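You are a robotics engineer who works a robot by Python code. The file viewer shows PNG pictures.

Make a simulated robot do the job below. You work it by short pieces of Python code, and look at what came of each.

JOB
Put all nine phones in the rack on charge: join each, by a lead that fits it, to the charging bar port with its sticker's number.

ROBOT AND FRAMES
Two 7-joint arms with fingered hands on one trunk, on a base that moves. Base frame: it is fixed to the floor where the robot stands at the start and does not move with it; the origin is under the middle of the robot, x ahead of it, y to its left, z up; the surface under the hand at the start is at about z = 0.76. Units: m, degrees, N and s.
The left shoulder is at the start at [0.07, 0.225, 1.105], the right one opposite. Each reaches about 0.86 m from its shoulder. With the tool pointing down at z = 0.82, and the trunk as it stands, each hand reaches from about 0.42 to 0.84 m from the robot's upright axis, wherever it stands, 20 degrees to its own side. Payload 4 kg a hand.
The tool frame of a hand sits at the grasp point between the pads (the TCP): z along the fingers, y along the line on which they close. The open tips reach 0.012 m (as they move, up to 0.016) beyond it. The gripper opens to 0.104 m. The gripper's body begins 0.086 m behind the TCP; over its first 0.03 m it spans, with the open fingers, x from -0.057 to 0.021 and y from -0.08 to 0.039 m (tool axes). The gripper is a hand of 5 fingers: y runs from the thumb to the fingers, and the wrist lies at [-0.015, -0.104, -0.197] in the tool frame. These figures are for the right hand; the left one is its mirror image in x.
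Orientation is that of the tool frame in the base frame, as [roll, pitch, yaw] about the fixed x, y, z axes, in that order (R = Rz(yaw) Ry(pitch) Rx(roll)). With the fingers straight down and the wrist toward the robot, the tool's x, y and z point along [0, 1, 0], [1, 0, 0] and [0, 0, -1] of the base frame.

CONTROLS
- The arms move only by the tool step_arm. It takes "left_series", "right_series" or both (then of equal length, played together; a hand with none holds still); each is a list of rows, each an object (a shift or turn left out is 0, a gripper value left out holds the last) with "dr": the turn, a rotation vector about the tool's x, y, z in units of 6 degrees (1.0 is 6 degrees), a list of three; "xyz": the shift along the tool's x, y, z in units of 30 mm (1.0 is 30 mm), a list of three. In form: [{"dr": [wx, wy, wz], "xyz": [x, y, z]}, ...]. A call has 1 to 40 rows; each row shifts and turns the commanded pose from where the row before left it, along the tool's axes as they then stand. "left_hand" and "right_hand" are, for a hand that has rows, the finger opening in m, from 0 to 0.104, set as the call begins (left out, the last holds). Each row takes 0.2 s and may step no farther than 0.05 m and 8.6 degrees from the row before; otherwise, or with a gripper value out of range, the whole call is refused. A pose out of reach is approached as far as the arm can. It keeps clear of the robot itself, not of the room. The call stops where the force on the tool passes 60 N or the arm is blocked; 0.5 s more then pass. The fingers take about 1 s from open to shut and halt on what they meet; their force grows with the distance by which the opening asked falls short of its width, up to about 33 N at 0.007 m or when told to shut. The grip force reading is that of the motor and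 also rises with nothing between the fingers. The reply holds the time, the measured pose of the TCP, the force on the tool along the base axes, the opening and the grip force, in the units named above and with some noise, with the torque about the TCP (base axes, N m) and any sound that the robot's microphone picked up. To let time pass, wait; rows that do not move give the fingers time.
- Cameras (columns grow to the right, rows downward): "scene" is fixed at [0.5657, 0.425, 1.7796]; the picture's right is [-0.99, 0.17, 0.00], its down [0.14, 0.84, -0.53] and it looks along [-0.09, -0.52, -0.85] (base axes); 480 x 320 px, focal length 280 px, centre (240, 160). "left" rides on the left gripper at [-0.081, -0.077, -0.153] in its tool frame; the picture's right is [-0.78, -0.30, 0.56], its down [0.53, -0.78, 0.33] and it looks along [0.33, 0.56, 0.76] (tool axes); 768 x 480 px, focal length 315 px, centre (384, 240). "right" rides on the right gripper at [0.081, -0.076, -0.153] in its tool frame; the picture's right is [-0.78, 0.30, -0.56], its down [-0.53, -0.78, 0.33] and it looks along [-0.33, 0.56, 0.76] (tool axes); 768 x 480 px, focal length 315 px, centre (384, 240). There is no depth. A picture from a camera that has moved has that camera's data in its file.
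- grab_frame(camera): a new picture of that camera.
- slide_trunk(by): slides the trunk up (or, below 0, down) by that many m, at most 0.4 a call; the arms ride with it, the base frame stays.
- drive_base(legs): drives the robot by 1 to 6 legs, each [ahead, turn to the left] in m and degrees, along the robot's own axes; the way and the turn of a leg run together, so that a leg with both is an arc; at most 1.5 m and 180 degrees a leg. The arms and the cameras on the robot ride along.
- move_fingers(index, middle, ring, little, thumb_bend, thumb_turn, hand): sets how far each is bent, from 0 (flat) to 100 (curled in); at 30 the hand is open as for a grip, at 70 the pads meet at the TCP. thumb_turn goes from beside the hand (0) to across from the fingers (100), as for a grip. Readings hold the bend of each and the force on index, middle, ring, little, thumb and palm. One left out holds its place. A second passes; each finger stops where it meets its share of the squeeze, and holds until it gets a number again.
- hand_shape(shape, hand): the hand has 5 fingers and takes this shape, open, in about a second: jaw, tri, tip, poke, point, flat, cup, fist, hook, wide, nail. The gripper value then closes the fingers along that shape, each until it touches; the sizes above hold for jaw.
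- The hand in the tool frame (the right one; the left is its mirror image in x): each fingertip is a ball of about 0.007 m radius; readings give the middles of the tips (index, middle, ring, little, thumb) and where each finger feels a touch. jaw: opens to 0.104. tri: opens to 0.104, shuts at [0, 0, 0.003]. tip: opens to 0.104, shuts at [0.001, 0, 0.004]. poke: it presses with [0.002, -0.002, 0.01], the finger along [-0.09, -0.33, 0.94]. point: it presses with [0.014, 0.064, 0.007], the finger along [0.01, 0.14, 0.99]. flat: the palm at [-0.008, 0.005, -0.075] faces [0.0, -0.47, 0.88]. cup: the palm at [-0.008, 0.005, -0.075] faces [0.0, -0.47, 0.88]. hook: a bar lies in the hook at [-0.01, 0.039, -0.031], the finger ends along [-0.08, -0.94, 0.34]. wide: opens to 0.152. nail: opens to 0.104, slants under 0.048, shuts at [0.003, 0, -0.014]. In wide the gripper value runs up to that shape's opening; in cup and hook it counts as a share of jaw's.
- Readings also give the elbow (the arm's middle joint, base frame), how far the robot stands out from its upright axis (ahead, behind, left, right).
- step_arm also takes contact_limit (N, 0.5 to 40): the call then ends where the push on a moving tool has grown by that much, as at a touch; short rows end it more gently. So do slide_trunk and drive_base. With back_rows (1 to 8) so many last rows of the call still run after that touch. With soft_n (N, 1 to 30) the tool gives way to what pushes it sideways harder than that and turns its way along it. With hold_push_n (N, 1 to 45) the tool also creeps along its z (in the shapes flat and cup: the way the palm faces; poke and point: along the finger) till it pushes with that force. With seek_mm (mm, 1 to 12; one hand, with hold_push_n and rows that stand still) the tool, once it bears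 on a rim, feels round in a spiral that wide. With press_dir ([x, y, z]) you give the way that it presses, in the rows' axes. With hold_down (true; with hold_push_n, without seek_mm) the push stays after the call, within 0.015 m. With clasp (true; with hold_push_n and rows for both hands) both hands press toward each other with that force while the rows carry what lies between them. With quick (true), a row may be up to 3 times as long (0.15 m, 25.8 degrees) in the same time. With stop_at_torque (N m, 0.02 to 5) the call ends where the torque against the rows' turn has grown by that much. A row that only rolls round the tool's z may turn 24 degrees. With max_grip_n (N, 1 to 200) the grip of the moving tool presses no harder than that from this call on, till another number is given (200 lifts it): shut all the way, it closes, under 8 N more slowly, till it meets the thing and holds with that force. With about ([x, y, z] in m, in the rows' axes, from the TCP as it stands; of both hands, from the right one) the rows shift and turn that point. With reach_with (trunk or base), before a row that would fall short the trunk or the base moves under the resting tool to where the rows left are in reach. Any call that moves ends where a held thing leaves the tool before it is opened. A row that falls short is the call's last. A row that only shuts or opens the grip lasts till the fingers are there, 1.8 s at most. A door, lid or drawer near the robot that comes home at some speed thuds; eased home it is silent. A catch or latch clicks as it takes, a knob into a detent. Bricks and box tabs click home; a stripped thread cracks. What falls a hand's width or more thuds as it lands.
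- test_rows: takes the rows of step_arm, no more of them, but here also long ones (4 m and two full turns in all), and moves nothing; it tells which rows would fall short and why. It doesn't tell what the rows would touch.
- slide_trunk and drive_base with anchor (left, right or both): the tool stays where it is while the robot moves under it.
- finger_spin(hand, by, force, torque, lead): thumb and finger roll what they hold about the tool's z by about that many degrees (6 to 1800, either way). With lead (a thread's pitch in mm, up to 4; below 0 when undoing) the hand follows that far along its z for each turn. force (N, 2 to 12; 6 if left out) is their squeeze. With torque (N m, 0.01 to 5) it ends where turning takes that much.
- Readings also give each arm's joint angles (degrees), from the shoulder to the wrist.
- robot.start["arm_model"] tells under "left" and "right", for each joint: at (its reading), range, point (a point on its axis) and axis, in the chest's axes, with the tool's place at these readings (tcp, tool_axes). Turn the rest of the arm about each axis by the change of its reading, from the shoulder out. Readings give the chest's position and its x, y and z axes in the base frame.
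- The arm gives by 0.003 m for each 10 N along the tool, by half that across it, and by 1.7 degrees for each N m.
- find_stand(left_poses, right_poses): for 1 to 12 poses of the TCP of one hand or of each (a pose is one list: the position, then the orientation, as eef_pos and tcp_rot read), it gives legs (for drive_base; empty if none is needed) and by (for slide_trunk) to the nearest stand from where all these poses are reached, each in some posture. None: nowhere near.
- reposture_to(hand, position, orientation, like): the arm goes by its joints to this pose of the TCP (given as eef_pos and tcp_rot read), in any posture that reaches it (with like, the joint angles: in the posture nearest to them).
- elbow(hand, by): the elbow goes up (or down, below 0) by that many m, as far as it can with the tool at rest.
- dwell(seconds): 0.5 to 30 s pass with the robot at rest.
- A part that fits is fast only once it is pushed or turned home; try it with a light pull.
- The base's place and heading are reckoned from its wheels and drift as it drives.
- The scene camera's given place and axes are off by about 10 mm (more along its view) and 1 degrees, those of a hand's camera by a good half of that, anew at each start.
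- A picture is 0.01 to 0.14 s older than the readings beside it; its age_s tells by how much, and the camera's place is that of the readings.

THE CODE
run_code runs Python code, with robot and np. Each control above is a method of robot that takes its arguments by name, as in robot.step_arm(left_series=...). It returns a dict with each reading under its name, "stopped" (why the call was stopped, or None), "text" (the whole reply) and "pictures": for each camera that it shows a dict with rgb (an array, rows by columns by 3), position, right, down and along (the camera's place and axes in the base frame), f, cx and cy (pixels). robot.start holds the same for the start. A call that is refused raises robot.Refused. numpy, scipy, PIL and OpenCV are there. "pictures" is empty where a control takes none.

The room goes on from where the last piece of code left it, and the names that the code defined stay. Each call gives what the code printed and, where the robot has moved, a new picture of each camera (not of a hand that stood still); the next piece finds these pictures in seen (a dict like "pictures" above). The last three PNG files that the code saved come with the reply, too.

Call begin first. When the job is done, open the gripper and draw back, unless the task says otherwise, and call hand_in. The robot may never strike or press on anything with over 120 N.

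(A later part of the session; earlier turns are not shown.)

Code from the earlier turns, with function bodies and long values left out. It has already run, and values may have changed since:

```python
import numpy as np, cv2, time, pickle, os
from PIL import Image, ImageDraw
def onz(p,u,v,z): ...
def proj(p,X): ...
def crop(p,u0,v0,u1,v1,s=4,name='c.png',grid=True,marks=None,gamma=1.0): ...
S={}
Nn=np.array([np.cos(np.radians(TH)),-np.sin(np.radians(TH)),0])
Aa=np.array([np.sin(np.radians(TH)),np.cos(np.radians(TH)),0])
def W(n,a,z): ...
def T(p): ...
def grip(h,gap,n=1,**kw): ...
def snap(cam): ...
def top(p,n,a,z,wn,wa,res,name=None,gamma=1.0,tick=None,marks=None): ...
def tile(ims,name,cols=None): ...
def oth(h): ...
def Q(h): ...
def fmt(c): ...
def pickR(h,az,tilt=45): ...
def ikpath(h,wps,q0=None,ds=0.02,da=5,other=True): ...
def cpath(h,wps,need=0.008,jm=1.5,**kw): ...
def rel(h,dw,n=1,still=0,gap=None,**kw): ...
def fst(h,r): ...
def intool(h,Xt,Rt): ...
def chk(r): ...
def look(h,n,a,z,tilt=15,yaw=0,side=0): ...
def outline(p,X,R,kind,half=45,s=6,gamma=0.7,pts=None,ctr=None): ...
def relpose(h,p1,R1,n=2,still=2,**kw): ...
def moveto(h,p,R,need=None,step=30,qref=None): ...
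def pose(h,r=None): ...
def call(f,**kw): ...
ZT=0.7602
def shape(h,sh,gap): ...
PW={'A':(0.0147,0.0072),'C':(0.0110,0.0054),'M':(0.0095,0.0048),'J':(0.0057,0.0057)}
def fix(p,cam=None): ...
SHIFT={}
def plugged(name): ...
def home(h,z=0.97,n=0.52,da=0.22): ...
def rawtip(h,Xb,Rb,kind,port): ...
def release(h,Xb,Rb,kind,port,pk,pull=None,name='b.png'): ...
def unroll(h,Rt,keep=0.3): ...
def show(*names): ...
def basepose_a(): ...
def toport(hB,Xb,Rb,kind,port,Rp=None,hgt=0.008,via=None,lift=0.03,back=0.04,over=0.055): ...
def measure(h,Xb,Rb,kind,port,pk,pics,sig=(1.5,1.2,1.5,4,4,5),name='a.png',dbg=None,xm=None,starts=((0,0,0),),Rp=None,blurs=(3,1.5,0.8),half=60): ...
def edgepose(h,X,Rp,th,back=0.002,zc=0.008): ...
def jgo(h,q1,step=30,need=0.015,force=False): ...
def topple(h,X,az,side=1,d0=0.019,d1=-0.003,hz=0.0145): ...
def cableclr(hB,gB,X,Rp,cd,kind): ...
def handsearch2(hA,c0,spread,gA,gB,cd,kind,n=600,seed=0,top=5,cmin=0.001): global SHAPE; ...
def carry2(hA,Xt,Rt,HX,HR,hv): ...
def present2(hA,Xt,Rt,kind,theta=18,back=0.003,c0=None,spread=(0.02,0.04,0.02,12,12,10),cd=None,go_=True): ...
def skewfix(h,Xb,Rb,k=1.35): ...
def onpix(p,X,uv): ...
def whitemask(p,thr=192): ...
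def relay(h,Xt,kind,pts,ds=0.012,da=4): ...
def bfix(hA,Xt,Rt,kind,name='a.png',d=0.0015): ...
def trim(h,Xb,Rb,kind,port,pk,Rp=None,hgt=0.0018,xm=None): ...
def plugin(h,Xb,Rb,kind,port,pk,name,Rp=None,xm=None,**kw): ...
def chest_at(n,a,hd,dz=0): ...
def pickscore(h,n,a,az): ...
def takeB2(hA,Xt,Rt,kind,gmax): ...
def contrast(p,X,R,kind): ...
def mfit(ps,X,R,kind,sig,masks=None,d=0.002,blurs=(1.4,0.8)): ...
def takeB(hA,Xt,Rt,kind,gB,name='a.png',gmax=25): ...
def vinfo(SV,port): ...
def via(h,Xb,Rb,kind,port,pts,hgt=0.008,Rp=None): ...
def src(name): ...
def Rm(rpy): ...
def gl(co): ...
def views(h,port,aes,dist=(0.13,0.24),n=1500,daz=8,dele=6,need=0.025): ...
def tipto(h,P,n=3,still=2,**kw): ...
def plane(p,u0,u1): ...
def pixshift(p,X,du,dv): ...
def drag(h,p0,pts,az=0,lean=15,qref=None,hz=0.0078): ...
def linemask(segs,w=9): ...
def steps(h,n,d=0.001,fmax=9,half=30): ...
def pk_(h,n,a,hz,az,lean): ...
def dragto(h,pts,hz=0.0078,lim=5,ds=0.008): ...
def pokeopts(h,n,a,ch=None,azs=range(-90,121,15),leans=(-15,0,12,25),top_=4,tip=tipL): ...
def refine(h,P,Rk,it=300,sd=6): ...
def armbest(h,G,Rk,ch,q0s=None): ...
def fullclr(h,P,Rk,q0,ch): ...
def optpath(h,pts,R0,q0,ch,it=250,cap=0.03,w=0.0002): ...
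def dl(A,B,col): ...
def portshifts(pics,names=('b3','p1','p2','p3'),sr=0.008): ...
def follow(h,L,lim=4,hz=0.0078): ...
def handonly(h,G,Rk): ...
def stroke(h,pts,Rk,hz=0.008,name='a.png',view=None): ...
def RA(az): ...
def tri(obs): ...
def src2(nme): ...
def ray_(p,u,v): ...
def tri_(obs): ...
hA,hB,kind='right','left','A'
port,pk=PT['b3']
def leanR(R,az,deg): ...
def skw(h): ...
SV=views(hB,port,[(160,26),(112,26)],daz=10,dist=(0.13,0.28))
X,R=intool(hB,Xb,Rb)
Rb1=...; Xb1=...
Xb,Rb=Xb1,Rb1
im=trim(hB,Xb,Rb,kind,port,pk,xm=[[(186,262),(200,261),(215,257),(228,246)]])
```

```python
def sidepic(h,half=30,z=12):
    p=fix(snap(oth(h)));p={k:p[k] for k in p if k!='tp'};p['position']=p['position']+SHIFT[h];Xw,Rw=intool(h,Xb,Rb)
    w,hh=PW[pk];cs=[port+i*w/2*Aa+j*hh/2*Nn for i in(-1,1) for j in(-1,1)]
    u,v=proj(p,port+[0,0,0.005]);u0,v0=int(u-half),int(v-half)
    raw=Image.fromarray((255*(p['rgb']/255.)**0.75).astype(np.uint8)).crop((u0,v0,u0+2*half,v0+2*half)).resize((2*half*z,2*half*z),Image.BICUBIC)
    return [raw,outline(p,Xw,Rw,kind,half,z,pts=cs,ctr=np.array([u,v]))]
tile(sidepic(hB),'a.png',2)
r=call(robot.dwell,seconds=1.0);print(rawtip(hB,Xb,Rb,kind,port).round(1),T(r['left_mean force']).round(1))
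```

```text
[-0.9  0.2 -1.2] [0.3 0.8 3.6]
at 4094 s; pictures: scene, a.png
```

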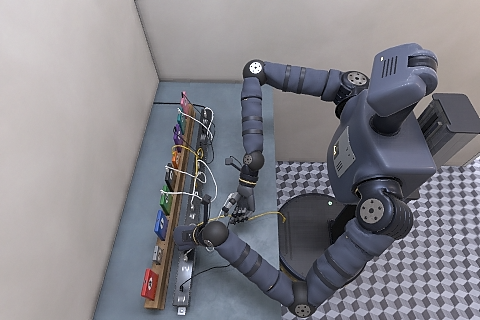

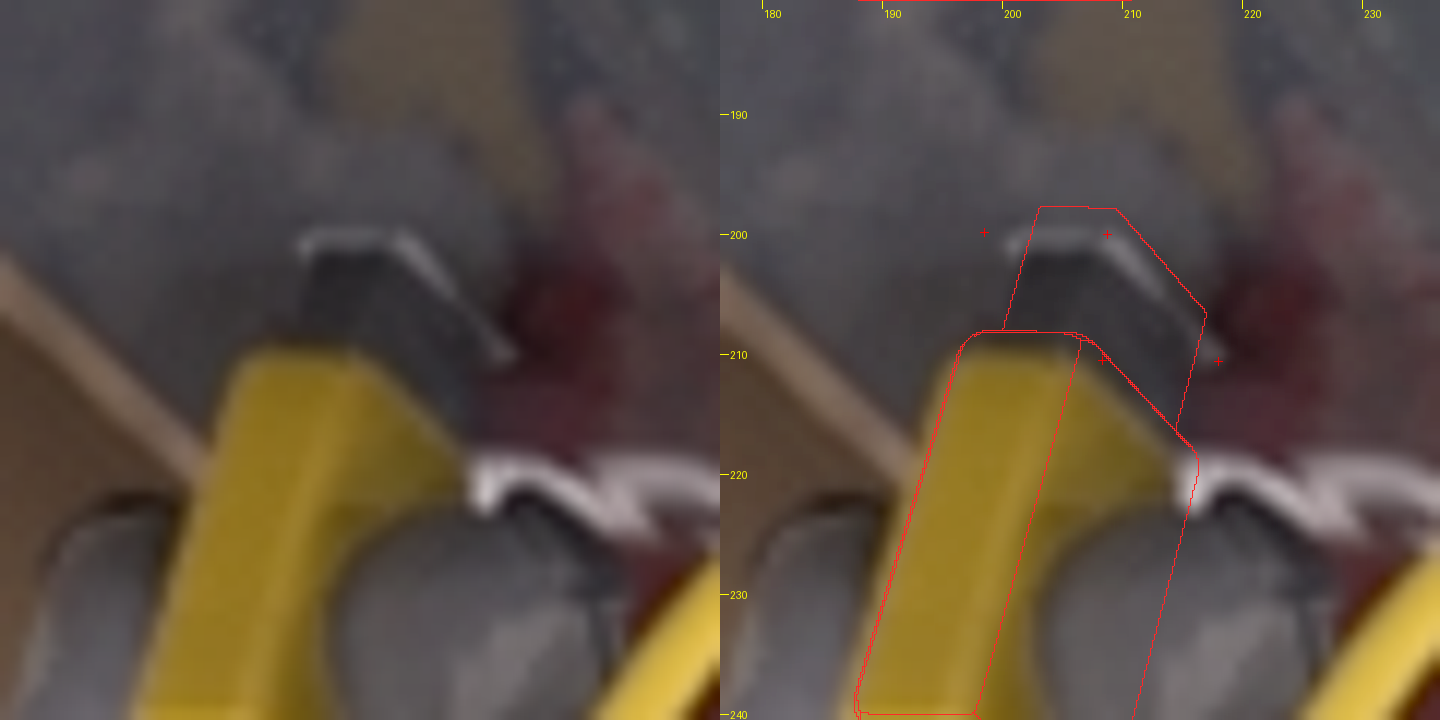

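```python
steps(hB,2,0.001,6.0)
r=grip(hB,0.0,4,max_grip_n=13);fst(hB,r);print('skew %.1f'%skw(hB))
steps(hB,3,0.001,9.0);fst(hB,S)
tile(sidepic(hB),'b.png',2)
```

```text
[-0.9  0.2 -1.2] [0.2 0.4 3.9] ff [7.3 7.3] skew 3
[-0.4 -0.1 -3.9] [0.5 0.5 4. ] ff [7.7 7. ] skew 3
  tips [[-0.001, 0.0081, 0.0043], [0.0015, -0.0089, 0.0036]] touch [[-0.0006, 0.004, 0.0047], [-0.0005, -0.0037, 0.0023]] ff [13.3, 0.0, 0.0, 0.0, 12.6, 0.1] grip 13.0 gap 0.0034 h [59.  59.2] F [0.6 0.4 4. ] 
skew 8.4
[-0.2  0.1 -4.2] [0.4 0.2 4.1] ff [13.3 12.7] skew 8
[-0.2  0.4 -4.2] [0.1 0.5 5. ] ff [13.3 13. ] skew 8
[ 0.5 -0.7 -3.9] [0.  0.8 6. ] ff [13.4 13.5] skew 8
  tips [[-0.001, 0.0081, 0.0043], [0.0015, -0.0089, 0.0036]] touch [[-0.0011, 0.0036, 0.0042], [-0.0003, -0.0037, 0.0029]] ff [13.4, 0.0, 0.1, 0.1, 13.5, 0.0] grip 12.8 gap 0.0036 h [59.8 60. ] F [0.  0.8 6. ]
at 4100 s; pictures: scene, b.png
```

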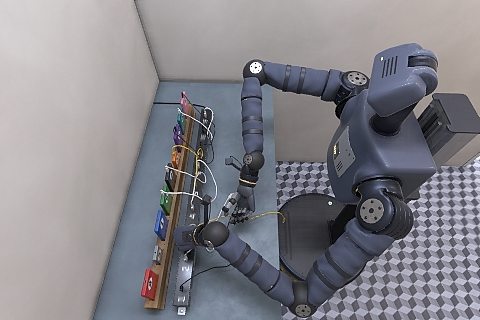

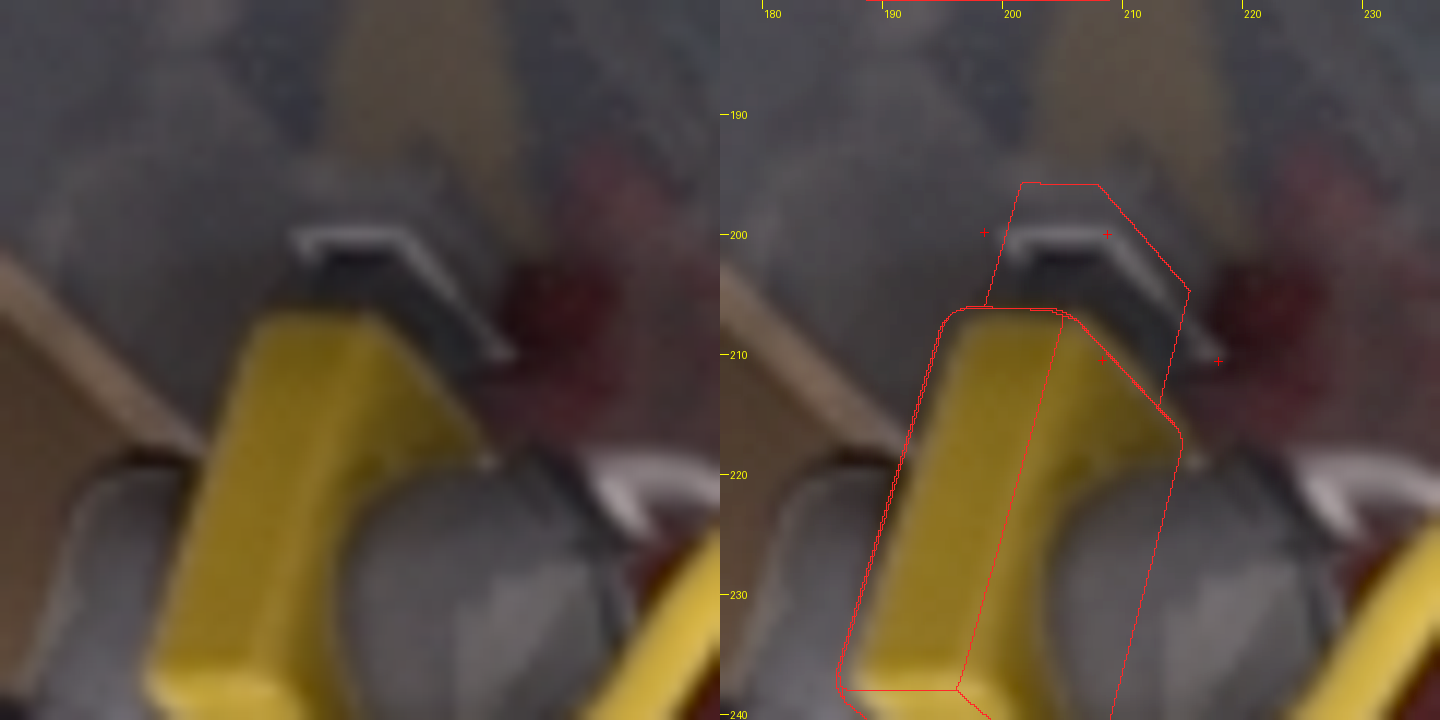

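```python
r=grip(hB,0.0,3,max_grip_n=18);fst(hB,r)
ok=False
for k in range(12):
    r=rel(hB,[0,0,-0.0013],1,3);F=T(r['left_mean force']);print(rawtip(hB,Xb,Rb,kind,port).round(1),F.round(1),'skew %.0f'%skw(hB))
    if 'snap' in r['text'] or 'click' in r['text']: ok=True;break
    if r['stopped'] or F[2]>18 or np.hypot(F[0],F[1])>5: break
print(ok)
if ok:
    r=rel(hB,[0,0,-0.001],1,3);print(rawtip(hB,Xb,Rb,kind,port).round(1),T(r['left_mean force']).round(1))
tile(sidepic(hB),'b.png',2)
```

```text
tips [[-0.001, 0.0081, 0.0043], [0.001, -0.0086, 0.0015]] touch [[-0.0005, 0.0042, 0.0053], [-0.0007, -0.0041, 0.0027]] ff [19.1, 0.0, 0.0, 0.0, 18.2, 0.1] grip 17.0 gap 0.0038 h [59.7 61.9] F [0.3 0.2 5.9] 
[ 0.3 -0.2 -4.1] [ 1.2 -0.1  7. ] skew 7
[ 0.6 -0.1 -4.6] [ 0.6 -0.3  7.8] skew 7
[-1.1  0.6 -6.5] [ 1.  -0.2  9.2] skew 7
[-0.8  0.8 -6.7] [ 0.6 -0.1  9.8] skew 7
[-0.1 -0.1 -6.6] [ 1.  -0.  10.4] skew 7
  > heard: snap
[  0.2  -0.4 -10.3] [ 1.1 -0.2  9.1] skew 7
True
[  0.6  -0.3 -10.6] [0.6 0.2 8.9]
at 4107 s; pictures: scene, left, b.png
```

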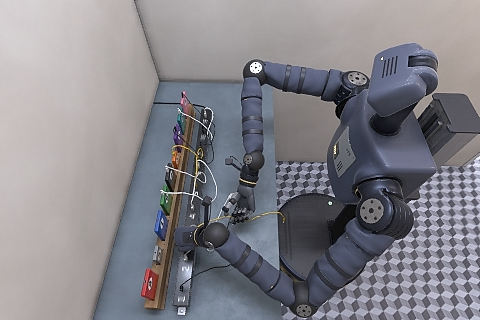

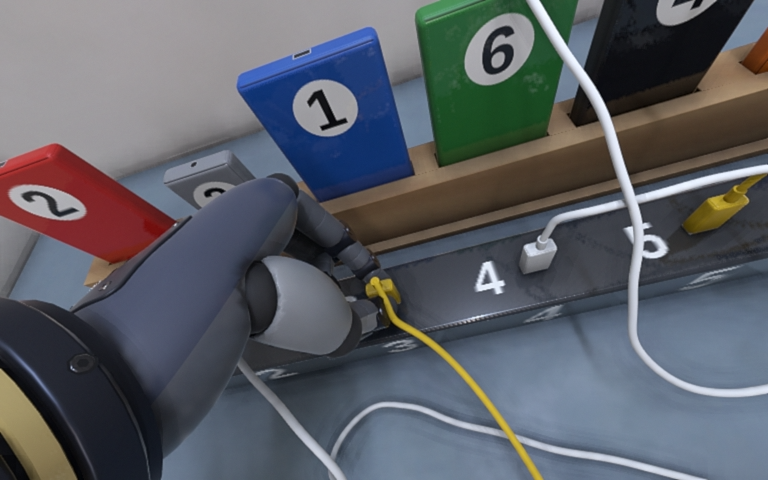

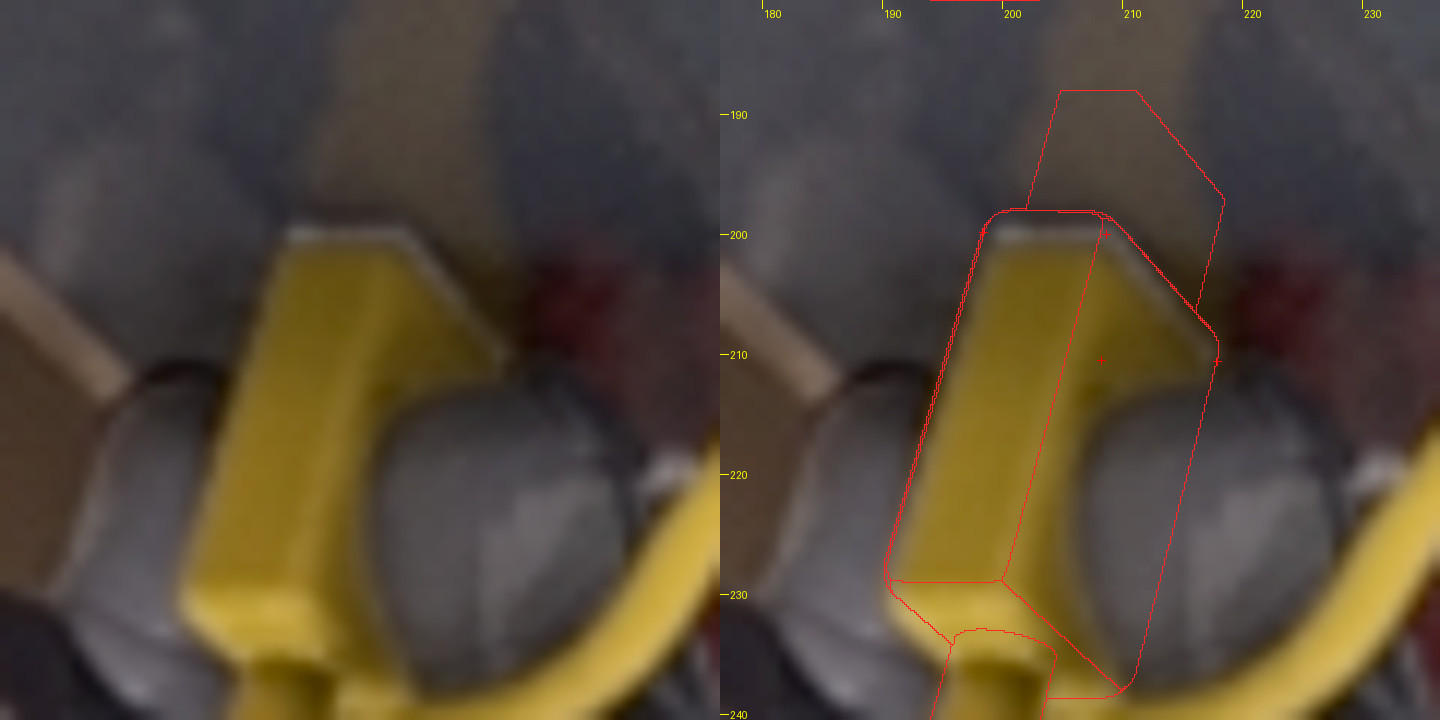

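```python
release(hB,Xb,Rb,kind,port,pk,pull=0.8,name='b.png');plugged('b3')
Image.fromarray(snap('right')['rgb']).save('a.png')
print(T(pose('left')[0]),T(pose('right')[0]))
```

```text
force before opening -0.8
[0.6392 0.2814 0.8918] [0.5205 0.2127 0.8763]
at 4118 s; pictures: scene, left, b.png, a.png
```

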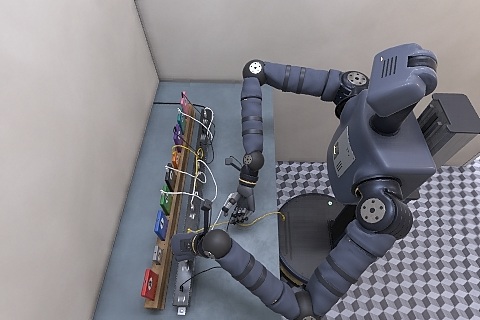

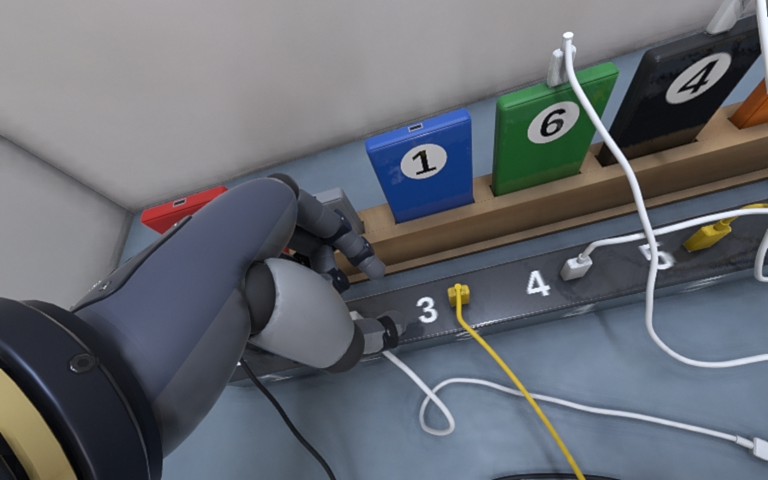

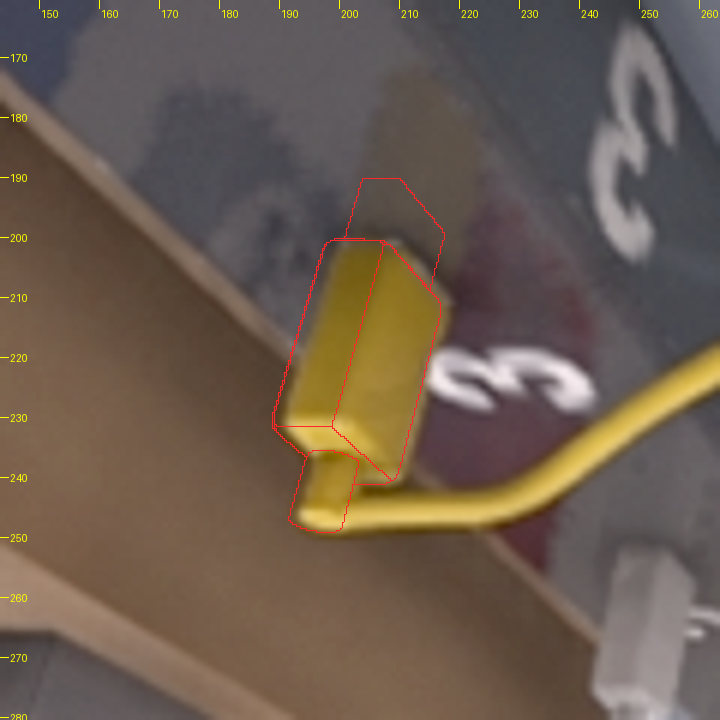

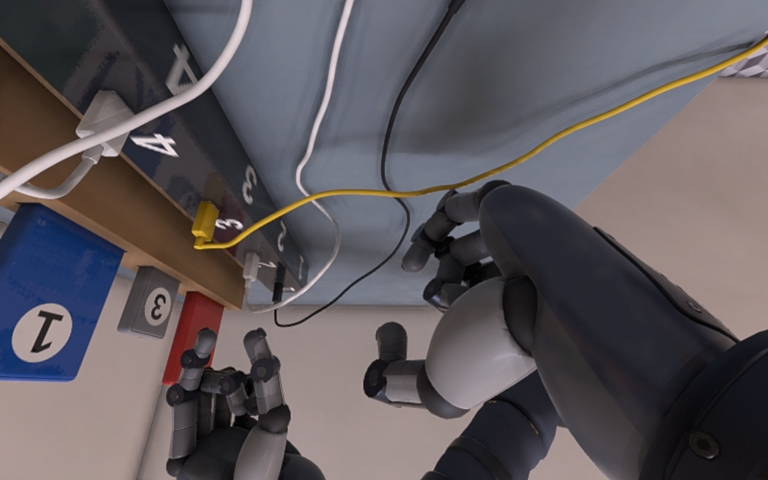

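```python
chk(rel('left',W(-0.04,0.02,0.08),5,1))
chk(rel('right',W(-0.01,-0.03,0.07),6,1))
home('left',1.06,da=0.30)
p=look('right',0.45,0.14,1.05,tilt=5)
top(p,0.47,0.17,ZT+0.005,0.44,0.50,0.0005,'a.png',0.8)
pl=snap('left');Image.fromarray(pl['rgb']).save('b.png')
```

```text
posture differs [ 115.   10. -123.  118.   27.   -7. -105.] [ 119.    7. -127.  117.  -15.   -6.  -60.] 0.313
  posture differs [ 126.    0. -132.  118.   21.    1. -110.] [ 125.    1. -132.  118.  -44.    1.  -45.] 0.358
  posture differs [ 136.  -10. -140.  118.   15.    2. -114.] [ 131.   -5. -136.  118.  -72.    8.  -30.] 0.382
at 4136 s; pictures: scene, right, left, a.png, b.png
```

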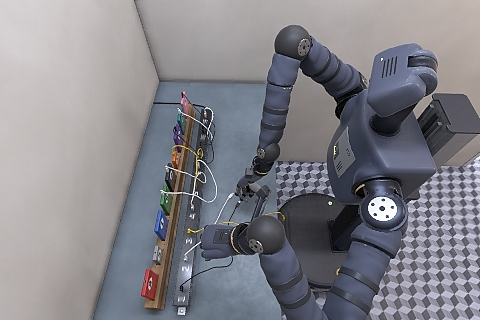

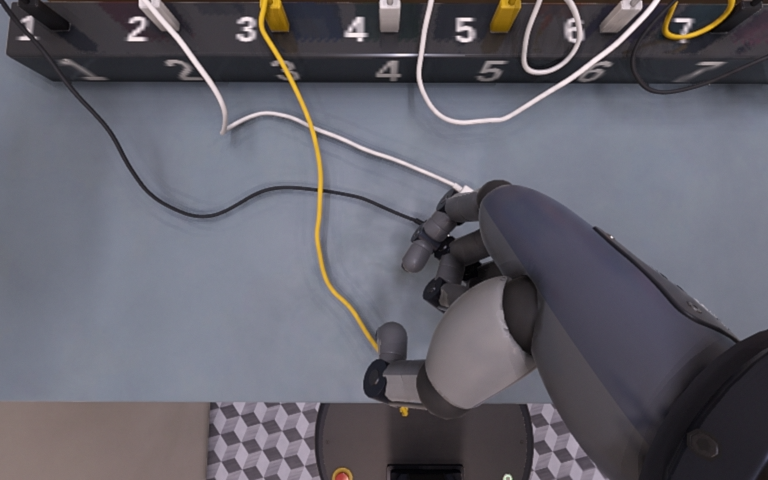

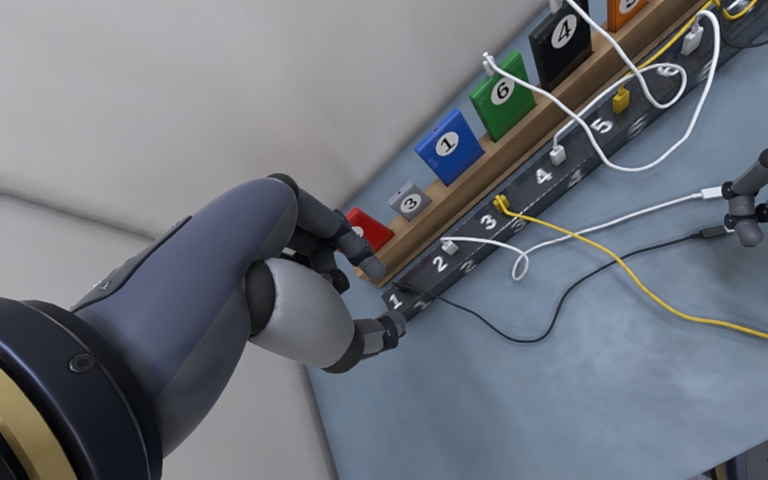

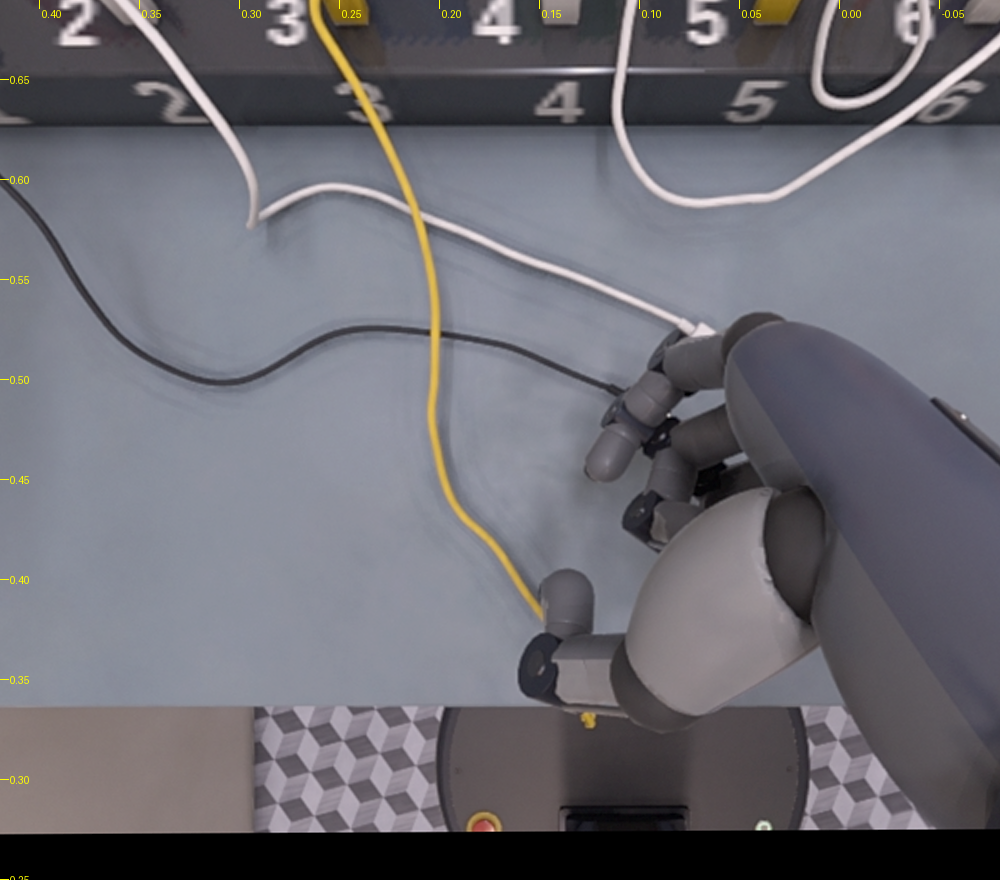

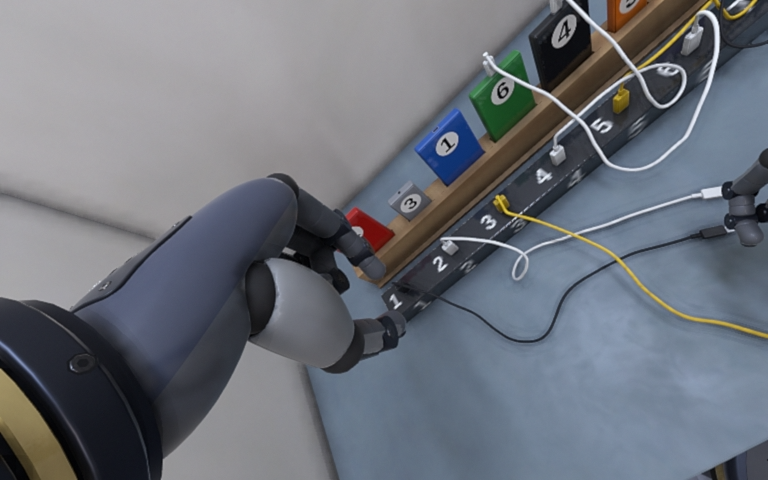

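```python
def curve3(pa,A,pb,B):
    B=np.array(B,float);Bd=np.vstack([np.linspace(B[i],B[i+1],30) for i in range(len(B)-1)]);out=[]
    for u,v in A:
        best=None
        for ub,vb in Bd:
            P=tri_([(pa,u,v),(pb,ub,vb)]);e=np.linalg.norm(proj(fix(pa),P)-[u,v])
            if best is None or e<best[0]: best=(e,P)
        out.append(np.r_[T(best[1])-[0,0,ZT],best[0]])
    return np.array(out)
print(curve3(p,[(280,58),(305,112),(319,165),(319,215),(319,250),(330,288),(350,307)],pl,[(503,210),(520,216),(545,224),(575,236),(610,253),(640,285),(668,308),(690,318),(725,325),(767,336)]).round(3))
print(Q('right').round())
for n_,a_,az in[(0.47,0.20,0),(0.45,0.2,10),(0.40,0.16,30),(0.48,-0.08,-100),(0.48,-0.08,-120),(0.48,-0.08,-140),(0.48,0.09,-120),(0.51,0.06,-125)]:
    sc,q=pickscore('right',n_,a_,az);print(n_,a_,az,round(sc,2),q.round() if q is not None else None)
```

```text
[[0.619 0.227 0.051 0.198]
 [0.578 0.208 0.043 0.208]
 [0.533 0.195 0.046 0.051]
 [0.493 0.195 0.043 0.362]
 [0.466 0.195 0.037 0.173]
 [0.436 0.188 0.026 0.021]
 [0.419 0.172 0.014 0.11 ]]
[ 136.  -10. -140.  118.  -99.   17.  -17.]
0.47 0.2 0 1.35 [ 57.   7. -77.  86.  68. -60. -18.]
0.45 0.2 10 1.31 [ 57.   6. -77.  86.  74. -62. -28.]
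0.4 0.16 30 1.4 [ 51.   9. -72.  93.  78. -75. -47.]
0.48 -0.08 -100 0.75 [  76.   41. -108.  127.   28.  -85.  108.]
0.48 -0.08 -120 0.66 [  72.   35. -103.  124.   34. -101.  124.]
0.48 -0.08 -140 0.14 [  69.   29.  -98.  118.   42. -112.  139.]
0.48 0.09 -120 0.29 [  70.    4.  -99.  102.   39. -109.  128.]
0.51 0.06 -125 0.35 [  70.    8.  -98.  100.   40. -107.  127.]
at 4136 s; pictures: none, as the robot has not moved
```

```python
h='right';shape(h,'nail',0.036)
sc,q=pickscore('right',0.478,0.195,0);Rg=pickR(h,0,0)
moveto(h,W(0.478,0.195,ZT+0.10),Rg,qref=q);print(Q(h).round())
i0=Image.fromarray(snap(h)['rgb'])
r=relpose(h,W(0.478,0.195,ZT+0.010),Rg,n=12,still=1,contact_limit=3);fst(h,r)
tile([i0,Image.fromarray(snap(h)['rgb'])],'a.png',2);Image.fromarray(snap('left')['rgb']).save('b.png')
```

```text
[ 73.   9. -79.  93.  80. -62.  -9.]
  tips [[0.0019, 0.0249, -0.0146], [0.0015, -0.0259, -0.0153]] touch [] ff [0.1, 0.0, 0.1, 0.0, 0.0, 0.0] grip 0.0 gap 0.0359 h [25.2 26. ] F [ 0.  -0.5 -0.4]
at 4158 s; pictures: scene, right, a.png, b.png
```

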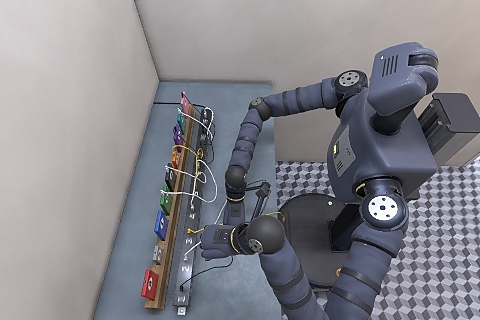

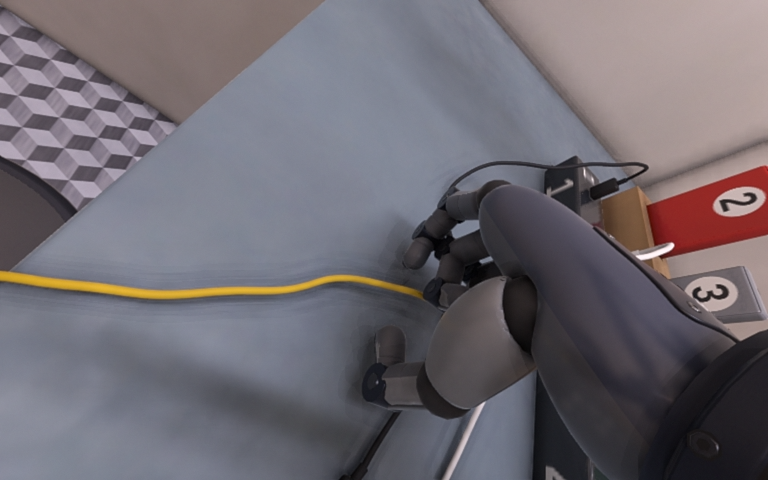

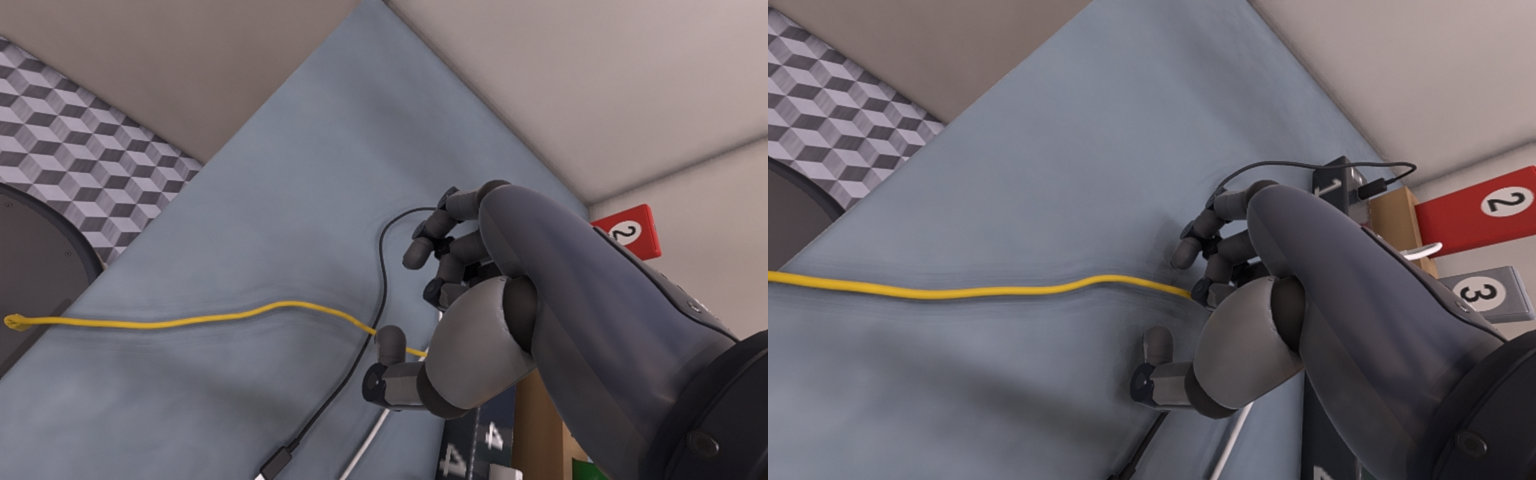

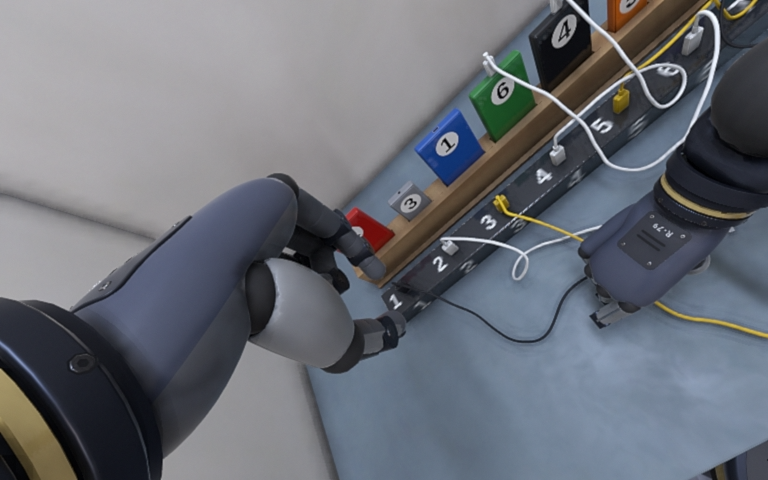

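```python
chk(rel(h,[0,0,-0.004],2,0))
r=grip(h,0.0,8,max_grip_n=3);fst(h,r);i0=crop(snap(h),290,210,470,380,4,None)
r=chk(rel(h,W(0,-0.01,0.05),8,1));fst(h,r);i1=crop(snap(h),290,210,470,380,4,None)
tile([i0,i1],'a.png',2)
```

```text
tips [[0.0039, 0.0031, -0.0131], [0.0022, -0.0108, -0.0151]] touch [] ff [0.0, 0.0, 0.1, 0.0, 0.1, 0.0] grip 2.8 gap 0.0002 h [19.7 21.8] F [ 0.  0. -0.] 
  tips [[0.0039, 0.0031, -0.0131], [0.0022, -0.0108, -0.0151]] touch [] ff [0.0, 0.1, 0.0, 0.1, 0.0, 0.0] grip 2.8 gap 0.0002 h [69.8 71.8] F [ 1.4 -1.  -0.3]
at 4164 s; pictures: scene, right, a.png
```

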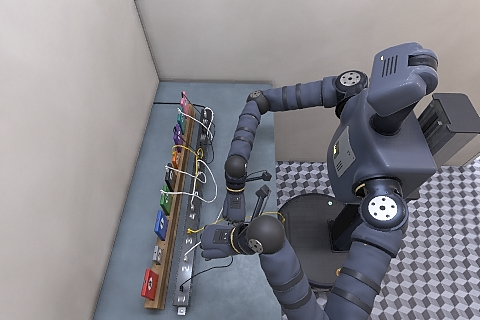

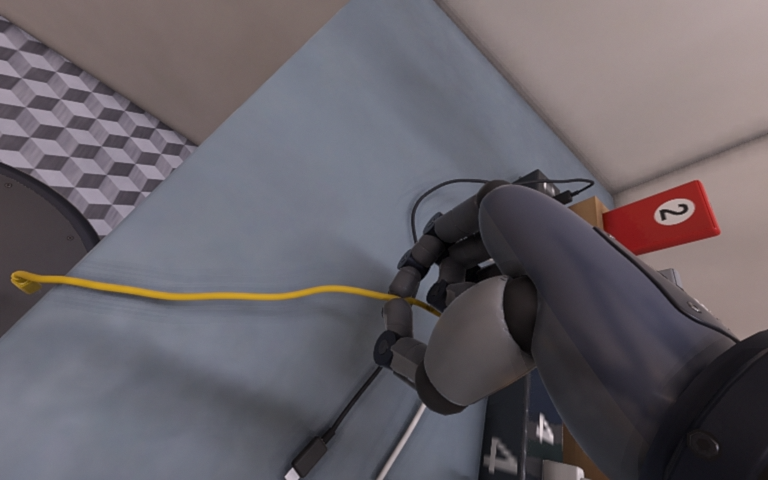

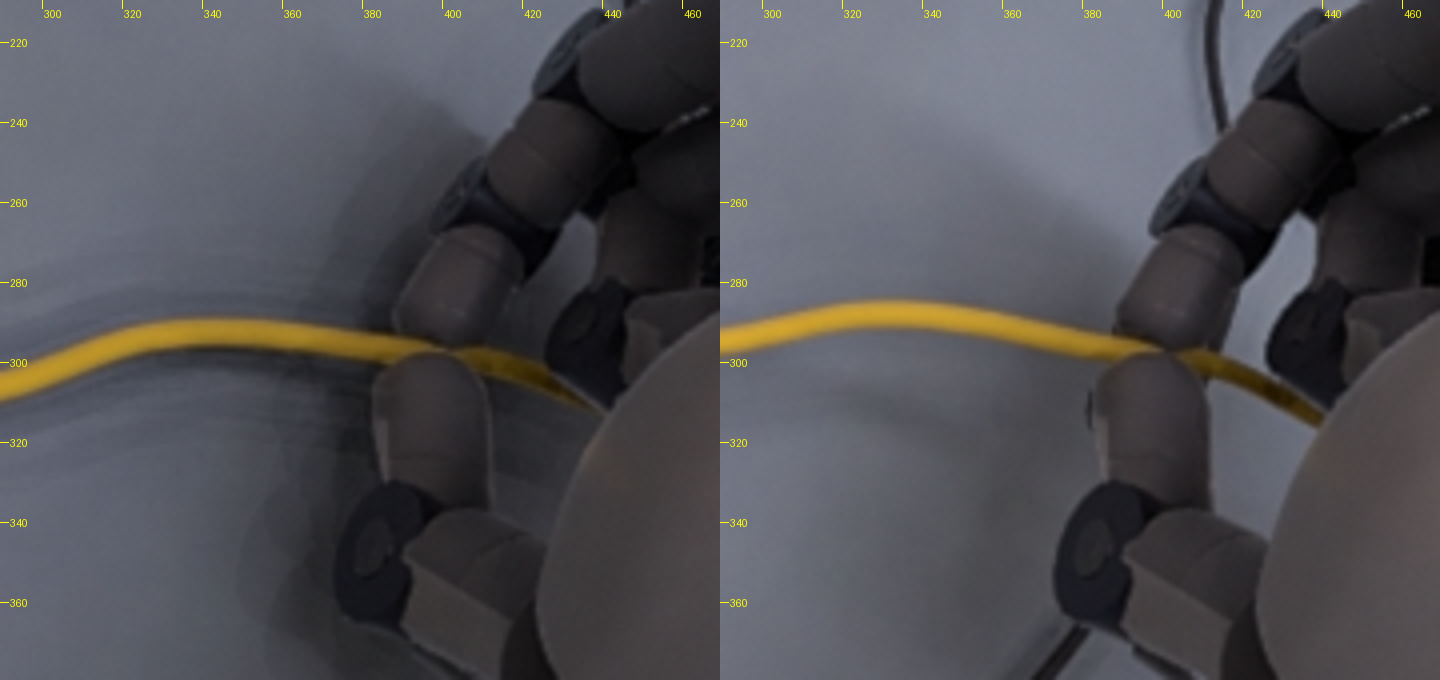

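```python
r=call(robot.dwell,seconds=0.6);print(T(r['right_mean force']).round(2))
wps=[(W(0.47,0.15,ZT+0.11),pickR(h,10,0)),(W(0.46,0.07,ZT+0.14),pickR(h,28,0))]
qs,m=ikpath(h,wps);print(fmt(m),qs[-1].round())
r=cpath(h,wps,ds=0.006,da=3,still=2,contact_limit=3);fst(h,r)
```

```text
[-0.14 -0.34 -0.16]
{'table': 0.096, 'bar': 0.125, 'rack': 0.178, 'phones': 0.201, 'wall': 0.235, 'body': 0.188, 'other': 0.175, 'jm': 35.151} [ 74.  25. -72. 100. 104. -77. -46.]
  tips [[0.0039, 0.0031, -0.0131], [0.0022, -0.0108, -0.0151]] touch [] ff [0.0, 0.0, 0.1, 0.0, 0.0, 0.0] grip 2.4 gap 0.0002 h [116.2 118.2] F [ 3.3  1.8 -1. ] stopped in row 11 (right hand): the force on the tool changed by as much as was asked; the commanded pose now lies on the row's line, as far along as the tool got
at 4168 s; pictures: scene, right
```

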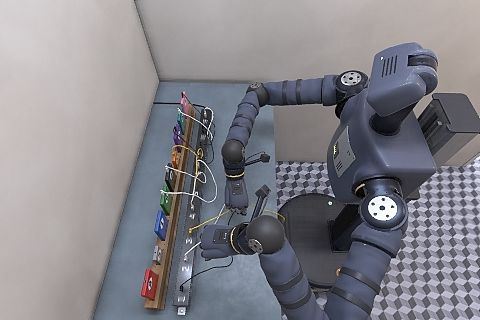

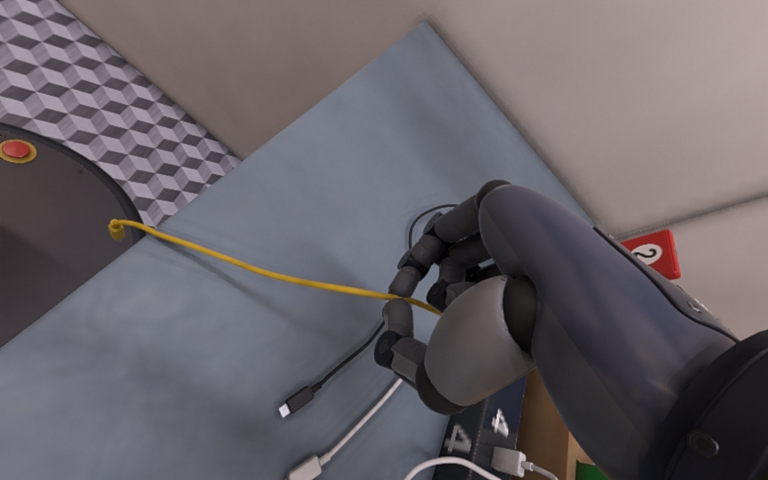

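```python
r=rel(h,W(0.010,0.005,-0.003),2,3);fst(h,r)
r=grip(h,0.0033,4,max_grip_n=200);fst(h,r);i0=crop(snap(h),290,210,470,380,4,None)
r=rel(h,W(-0.02,-0.02,0.005),6,2,contact_limit=2);fst(h,r);i1=crop(snap(h),290,210,470,380,4,None)
tile([i0,i1],'a.png',2);print(T(pose(h)[0]))
```

```text
tips [[0.0039, 0.0031, -0.0131], [0.0022, -0.0108, -0.0151]] touch [] ff [0.0, 0.1, 0.0, 0.0, 0.1, 0.0] grip 3.1 gap 0.0002 h [112.4 114.4] F [-0.4 -0.   0.2] 
  tips [[0.0039, 0.0101, -0.0131], [0.0035, -0.0102, -0.0155]] touch [] ff [0.1, 0.0, 0.0, 0.1, 0.0, 0.1] grip 0.0 gap 0.0039 h [112.1 114.5] F [ 0.   0.1 -0.4] 
  tips [[0.0039, 0.0101, -0.0131], [0.0034, -0.0093, -0.0146]] touch [] ff [0.0, 0.0, 0.0, 0.0, 0.0, 0.0] grip 0.0 gap 0.0039 h [117.3 118.8] F [-0.1 -0.1 -0. ] 
[0.4612 0.1392 0.8644]
at 4174 s; pictures: scene, right, a.png
```

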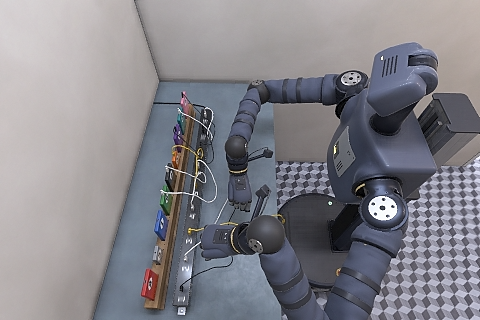

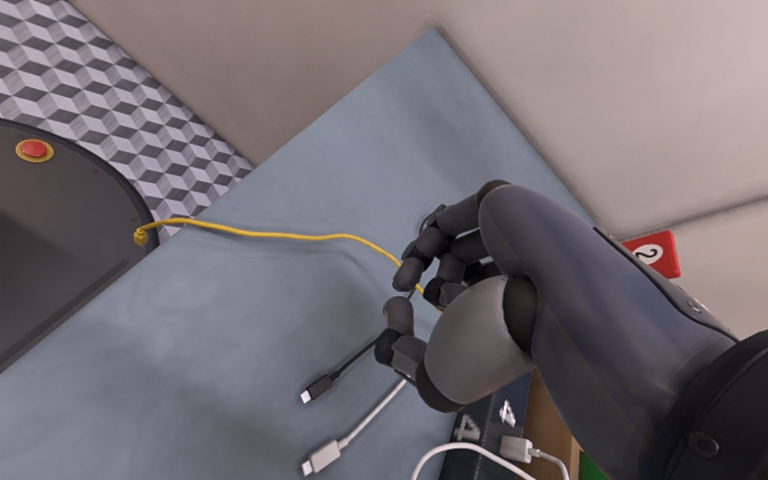

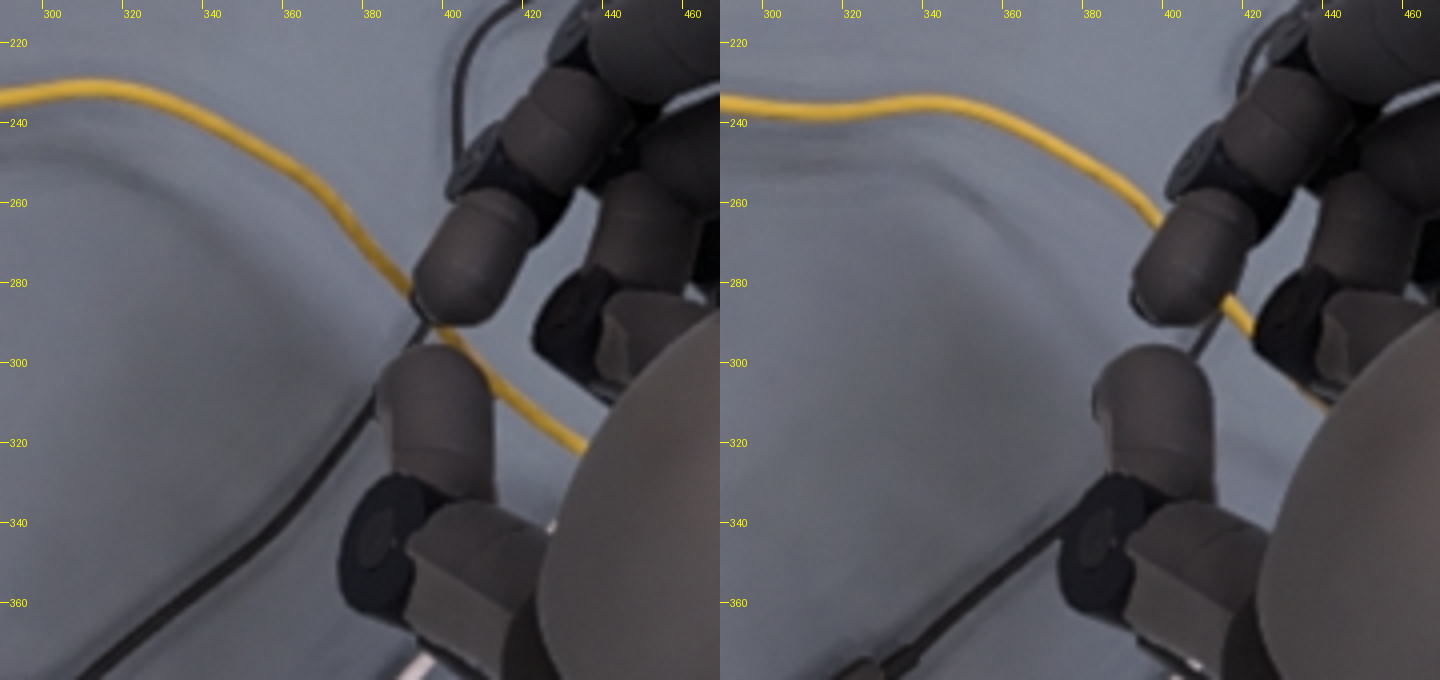

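```python
pa=snap(h)
for u,v in[(300,237),(240,232),(200,223),(180,220)]: print(T(onz(fix(pa),u,v,ZT+0.004)).round(3))
shape(h,'nail',0.024)
chk(cpath(h,[(W(0.375,0.155,ZT+0.06),pickR(h,30,0))],ds=0.012,da=4,still=2));pb=snap(h);print(Q(h).round())
tile([Image.fromarray(pa['rgb']),Image.fromarray(pb['rgb'])],'a.png',2)
```

```text
[0.402 0.188 0.764]
[0.365 0.157 0.764]
[0.341 0.143 0.764]
[0.331 0.135 0.764]
[ 66.  13. -82. 105.  88. -67. -34.]
at 4179 s; pictures: scene, right, a.png
```

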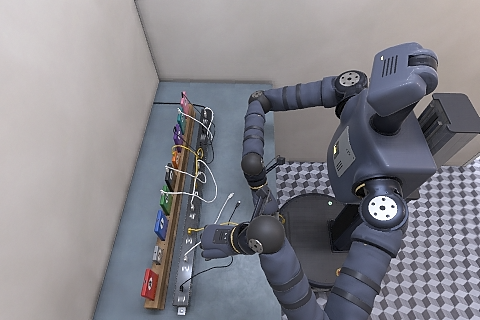

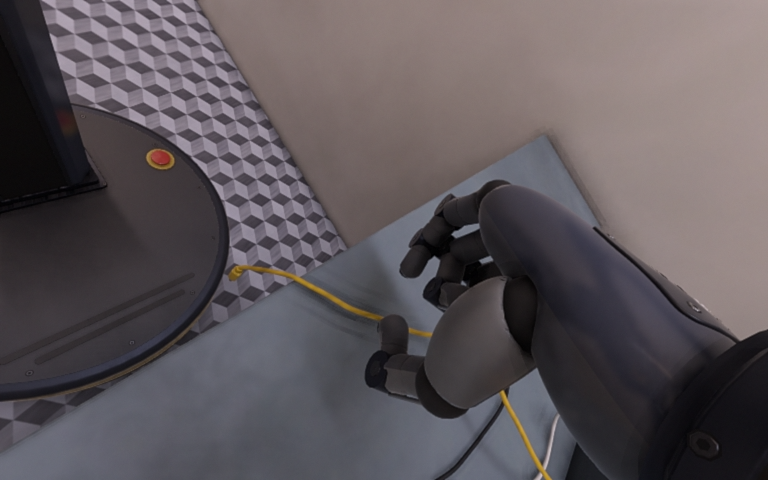

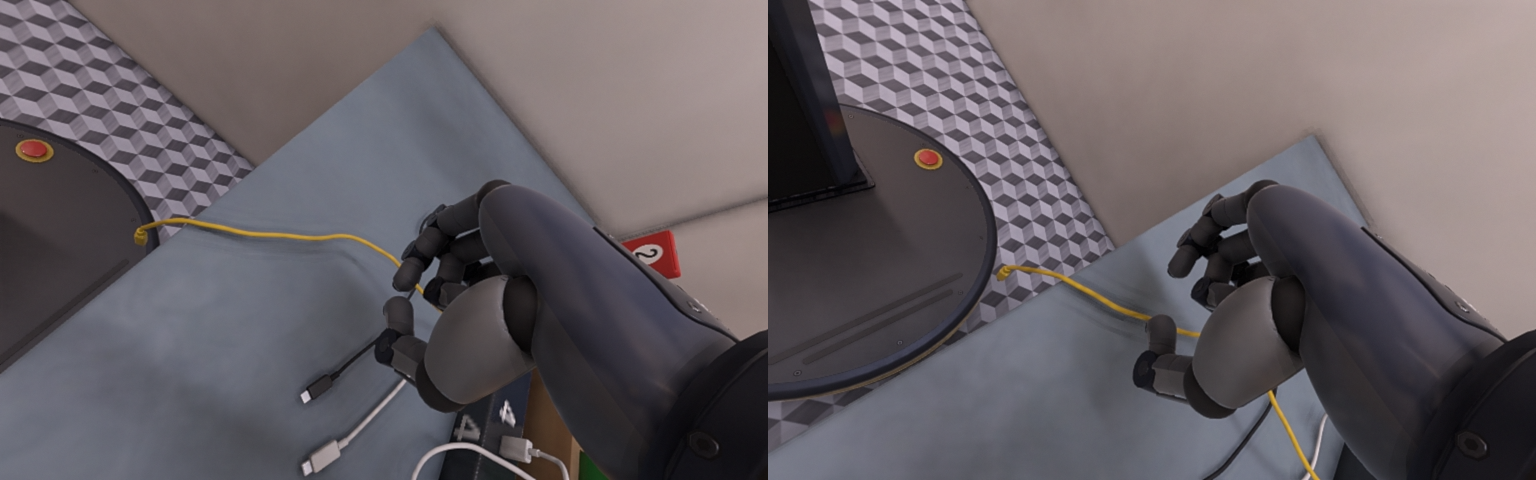

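```python
C3=curve3(pb,[(375,317),(350,308),(325,294),(300,281),(275,272),(250,268)],pa,[(380,250),(350,237),(300,237),(270,235),(240,232),(200,223),(180,220),(160,223),(143,229)]);print(C3.round(4))
print('jack',T(tri_([(pa,140,236),(pb,235,273)])).round(3))
```

```text
[[ 0.3882  0.1723  0.0106  0.0519]
 [ 0.3707  0.1553  0.0164  0.0347]
 [ 0.3552  0.1612 -0.0168  0.0209]
 [ 0.3368  0.1417  0.0004  0.016 ]
 [ 0.3214  0.1371 -0.0184  0.0311]
 [ 0.3058  0.1354 -0.0552  0.0499]]
jack [0.301 0.13  0.682]
at 4179 s; pictures: none, as the robot has not moved
```

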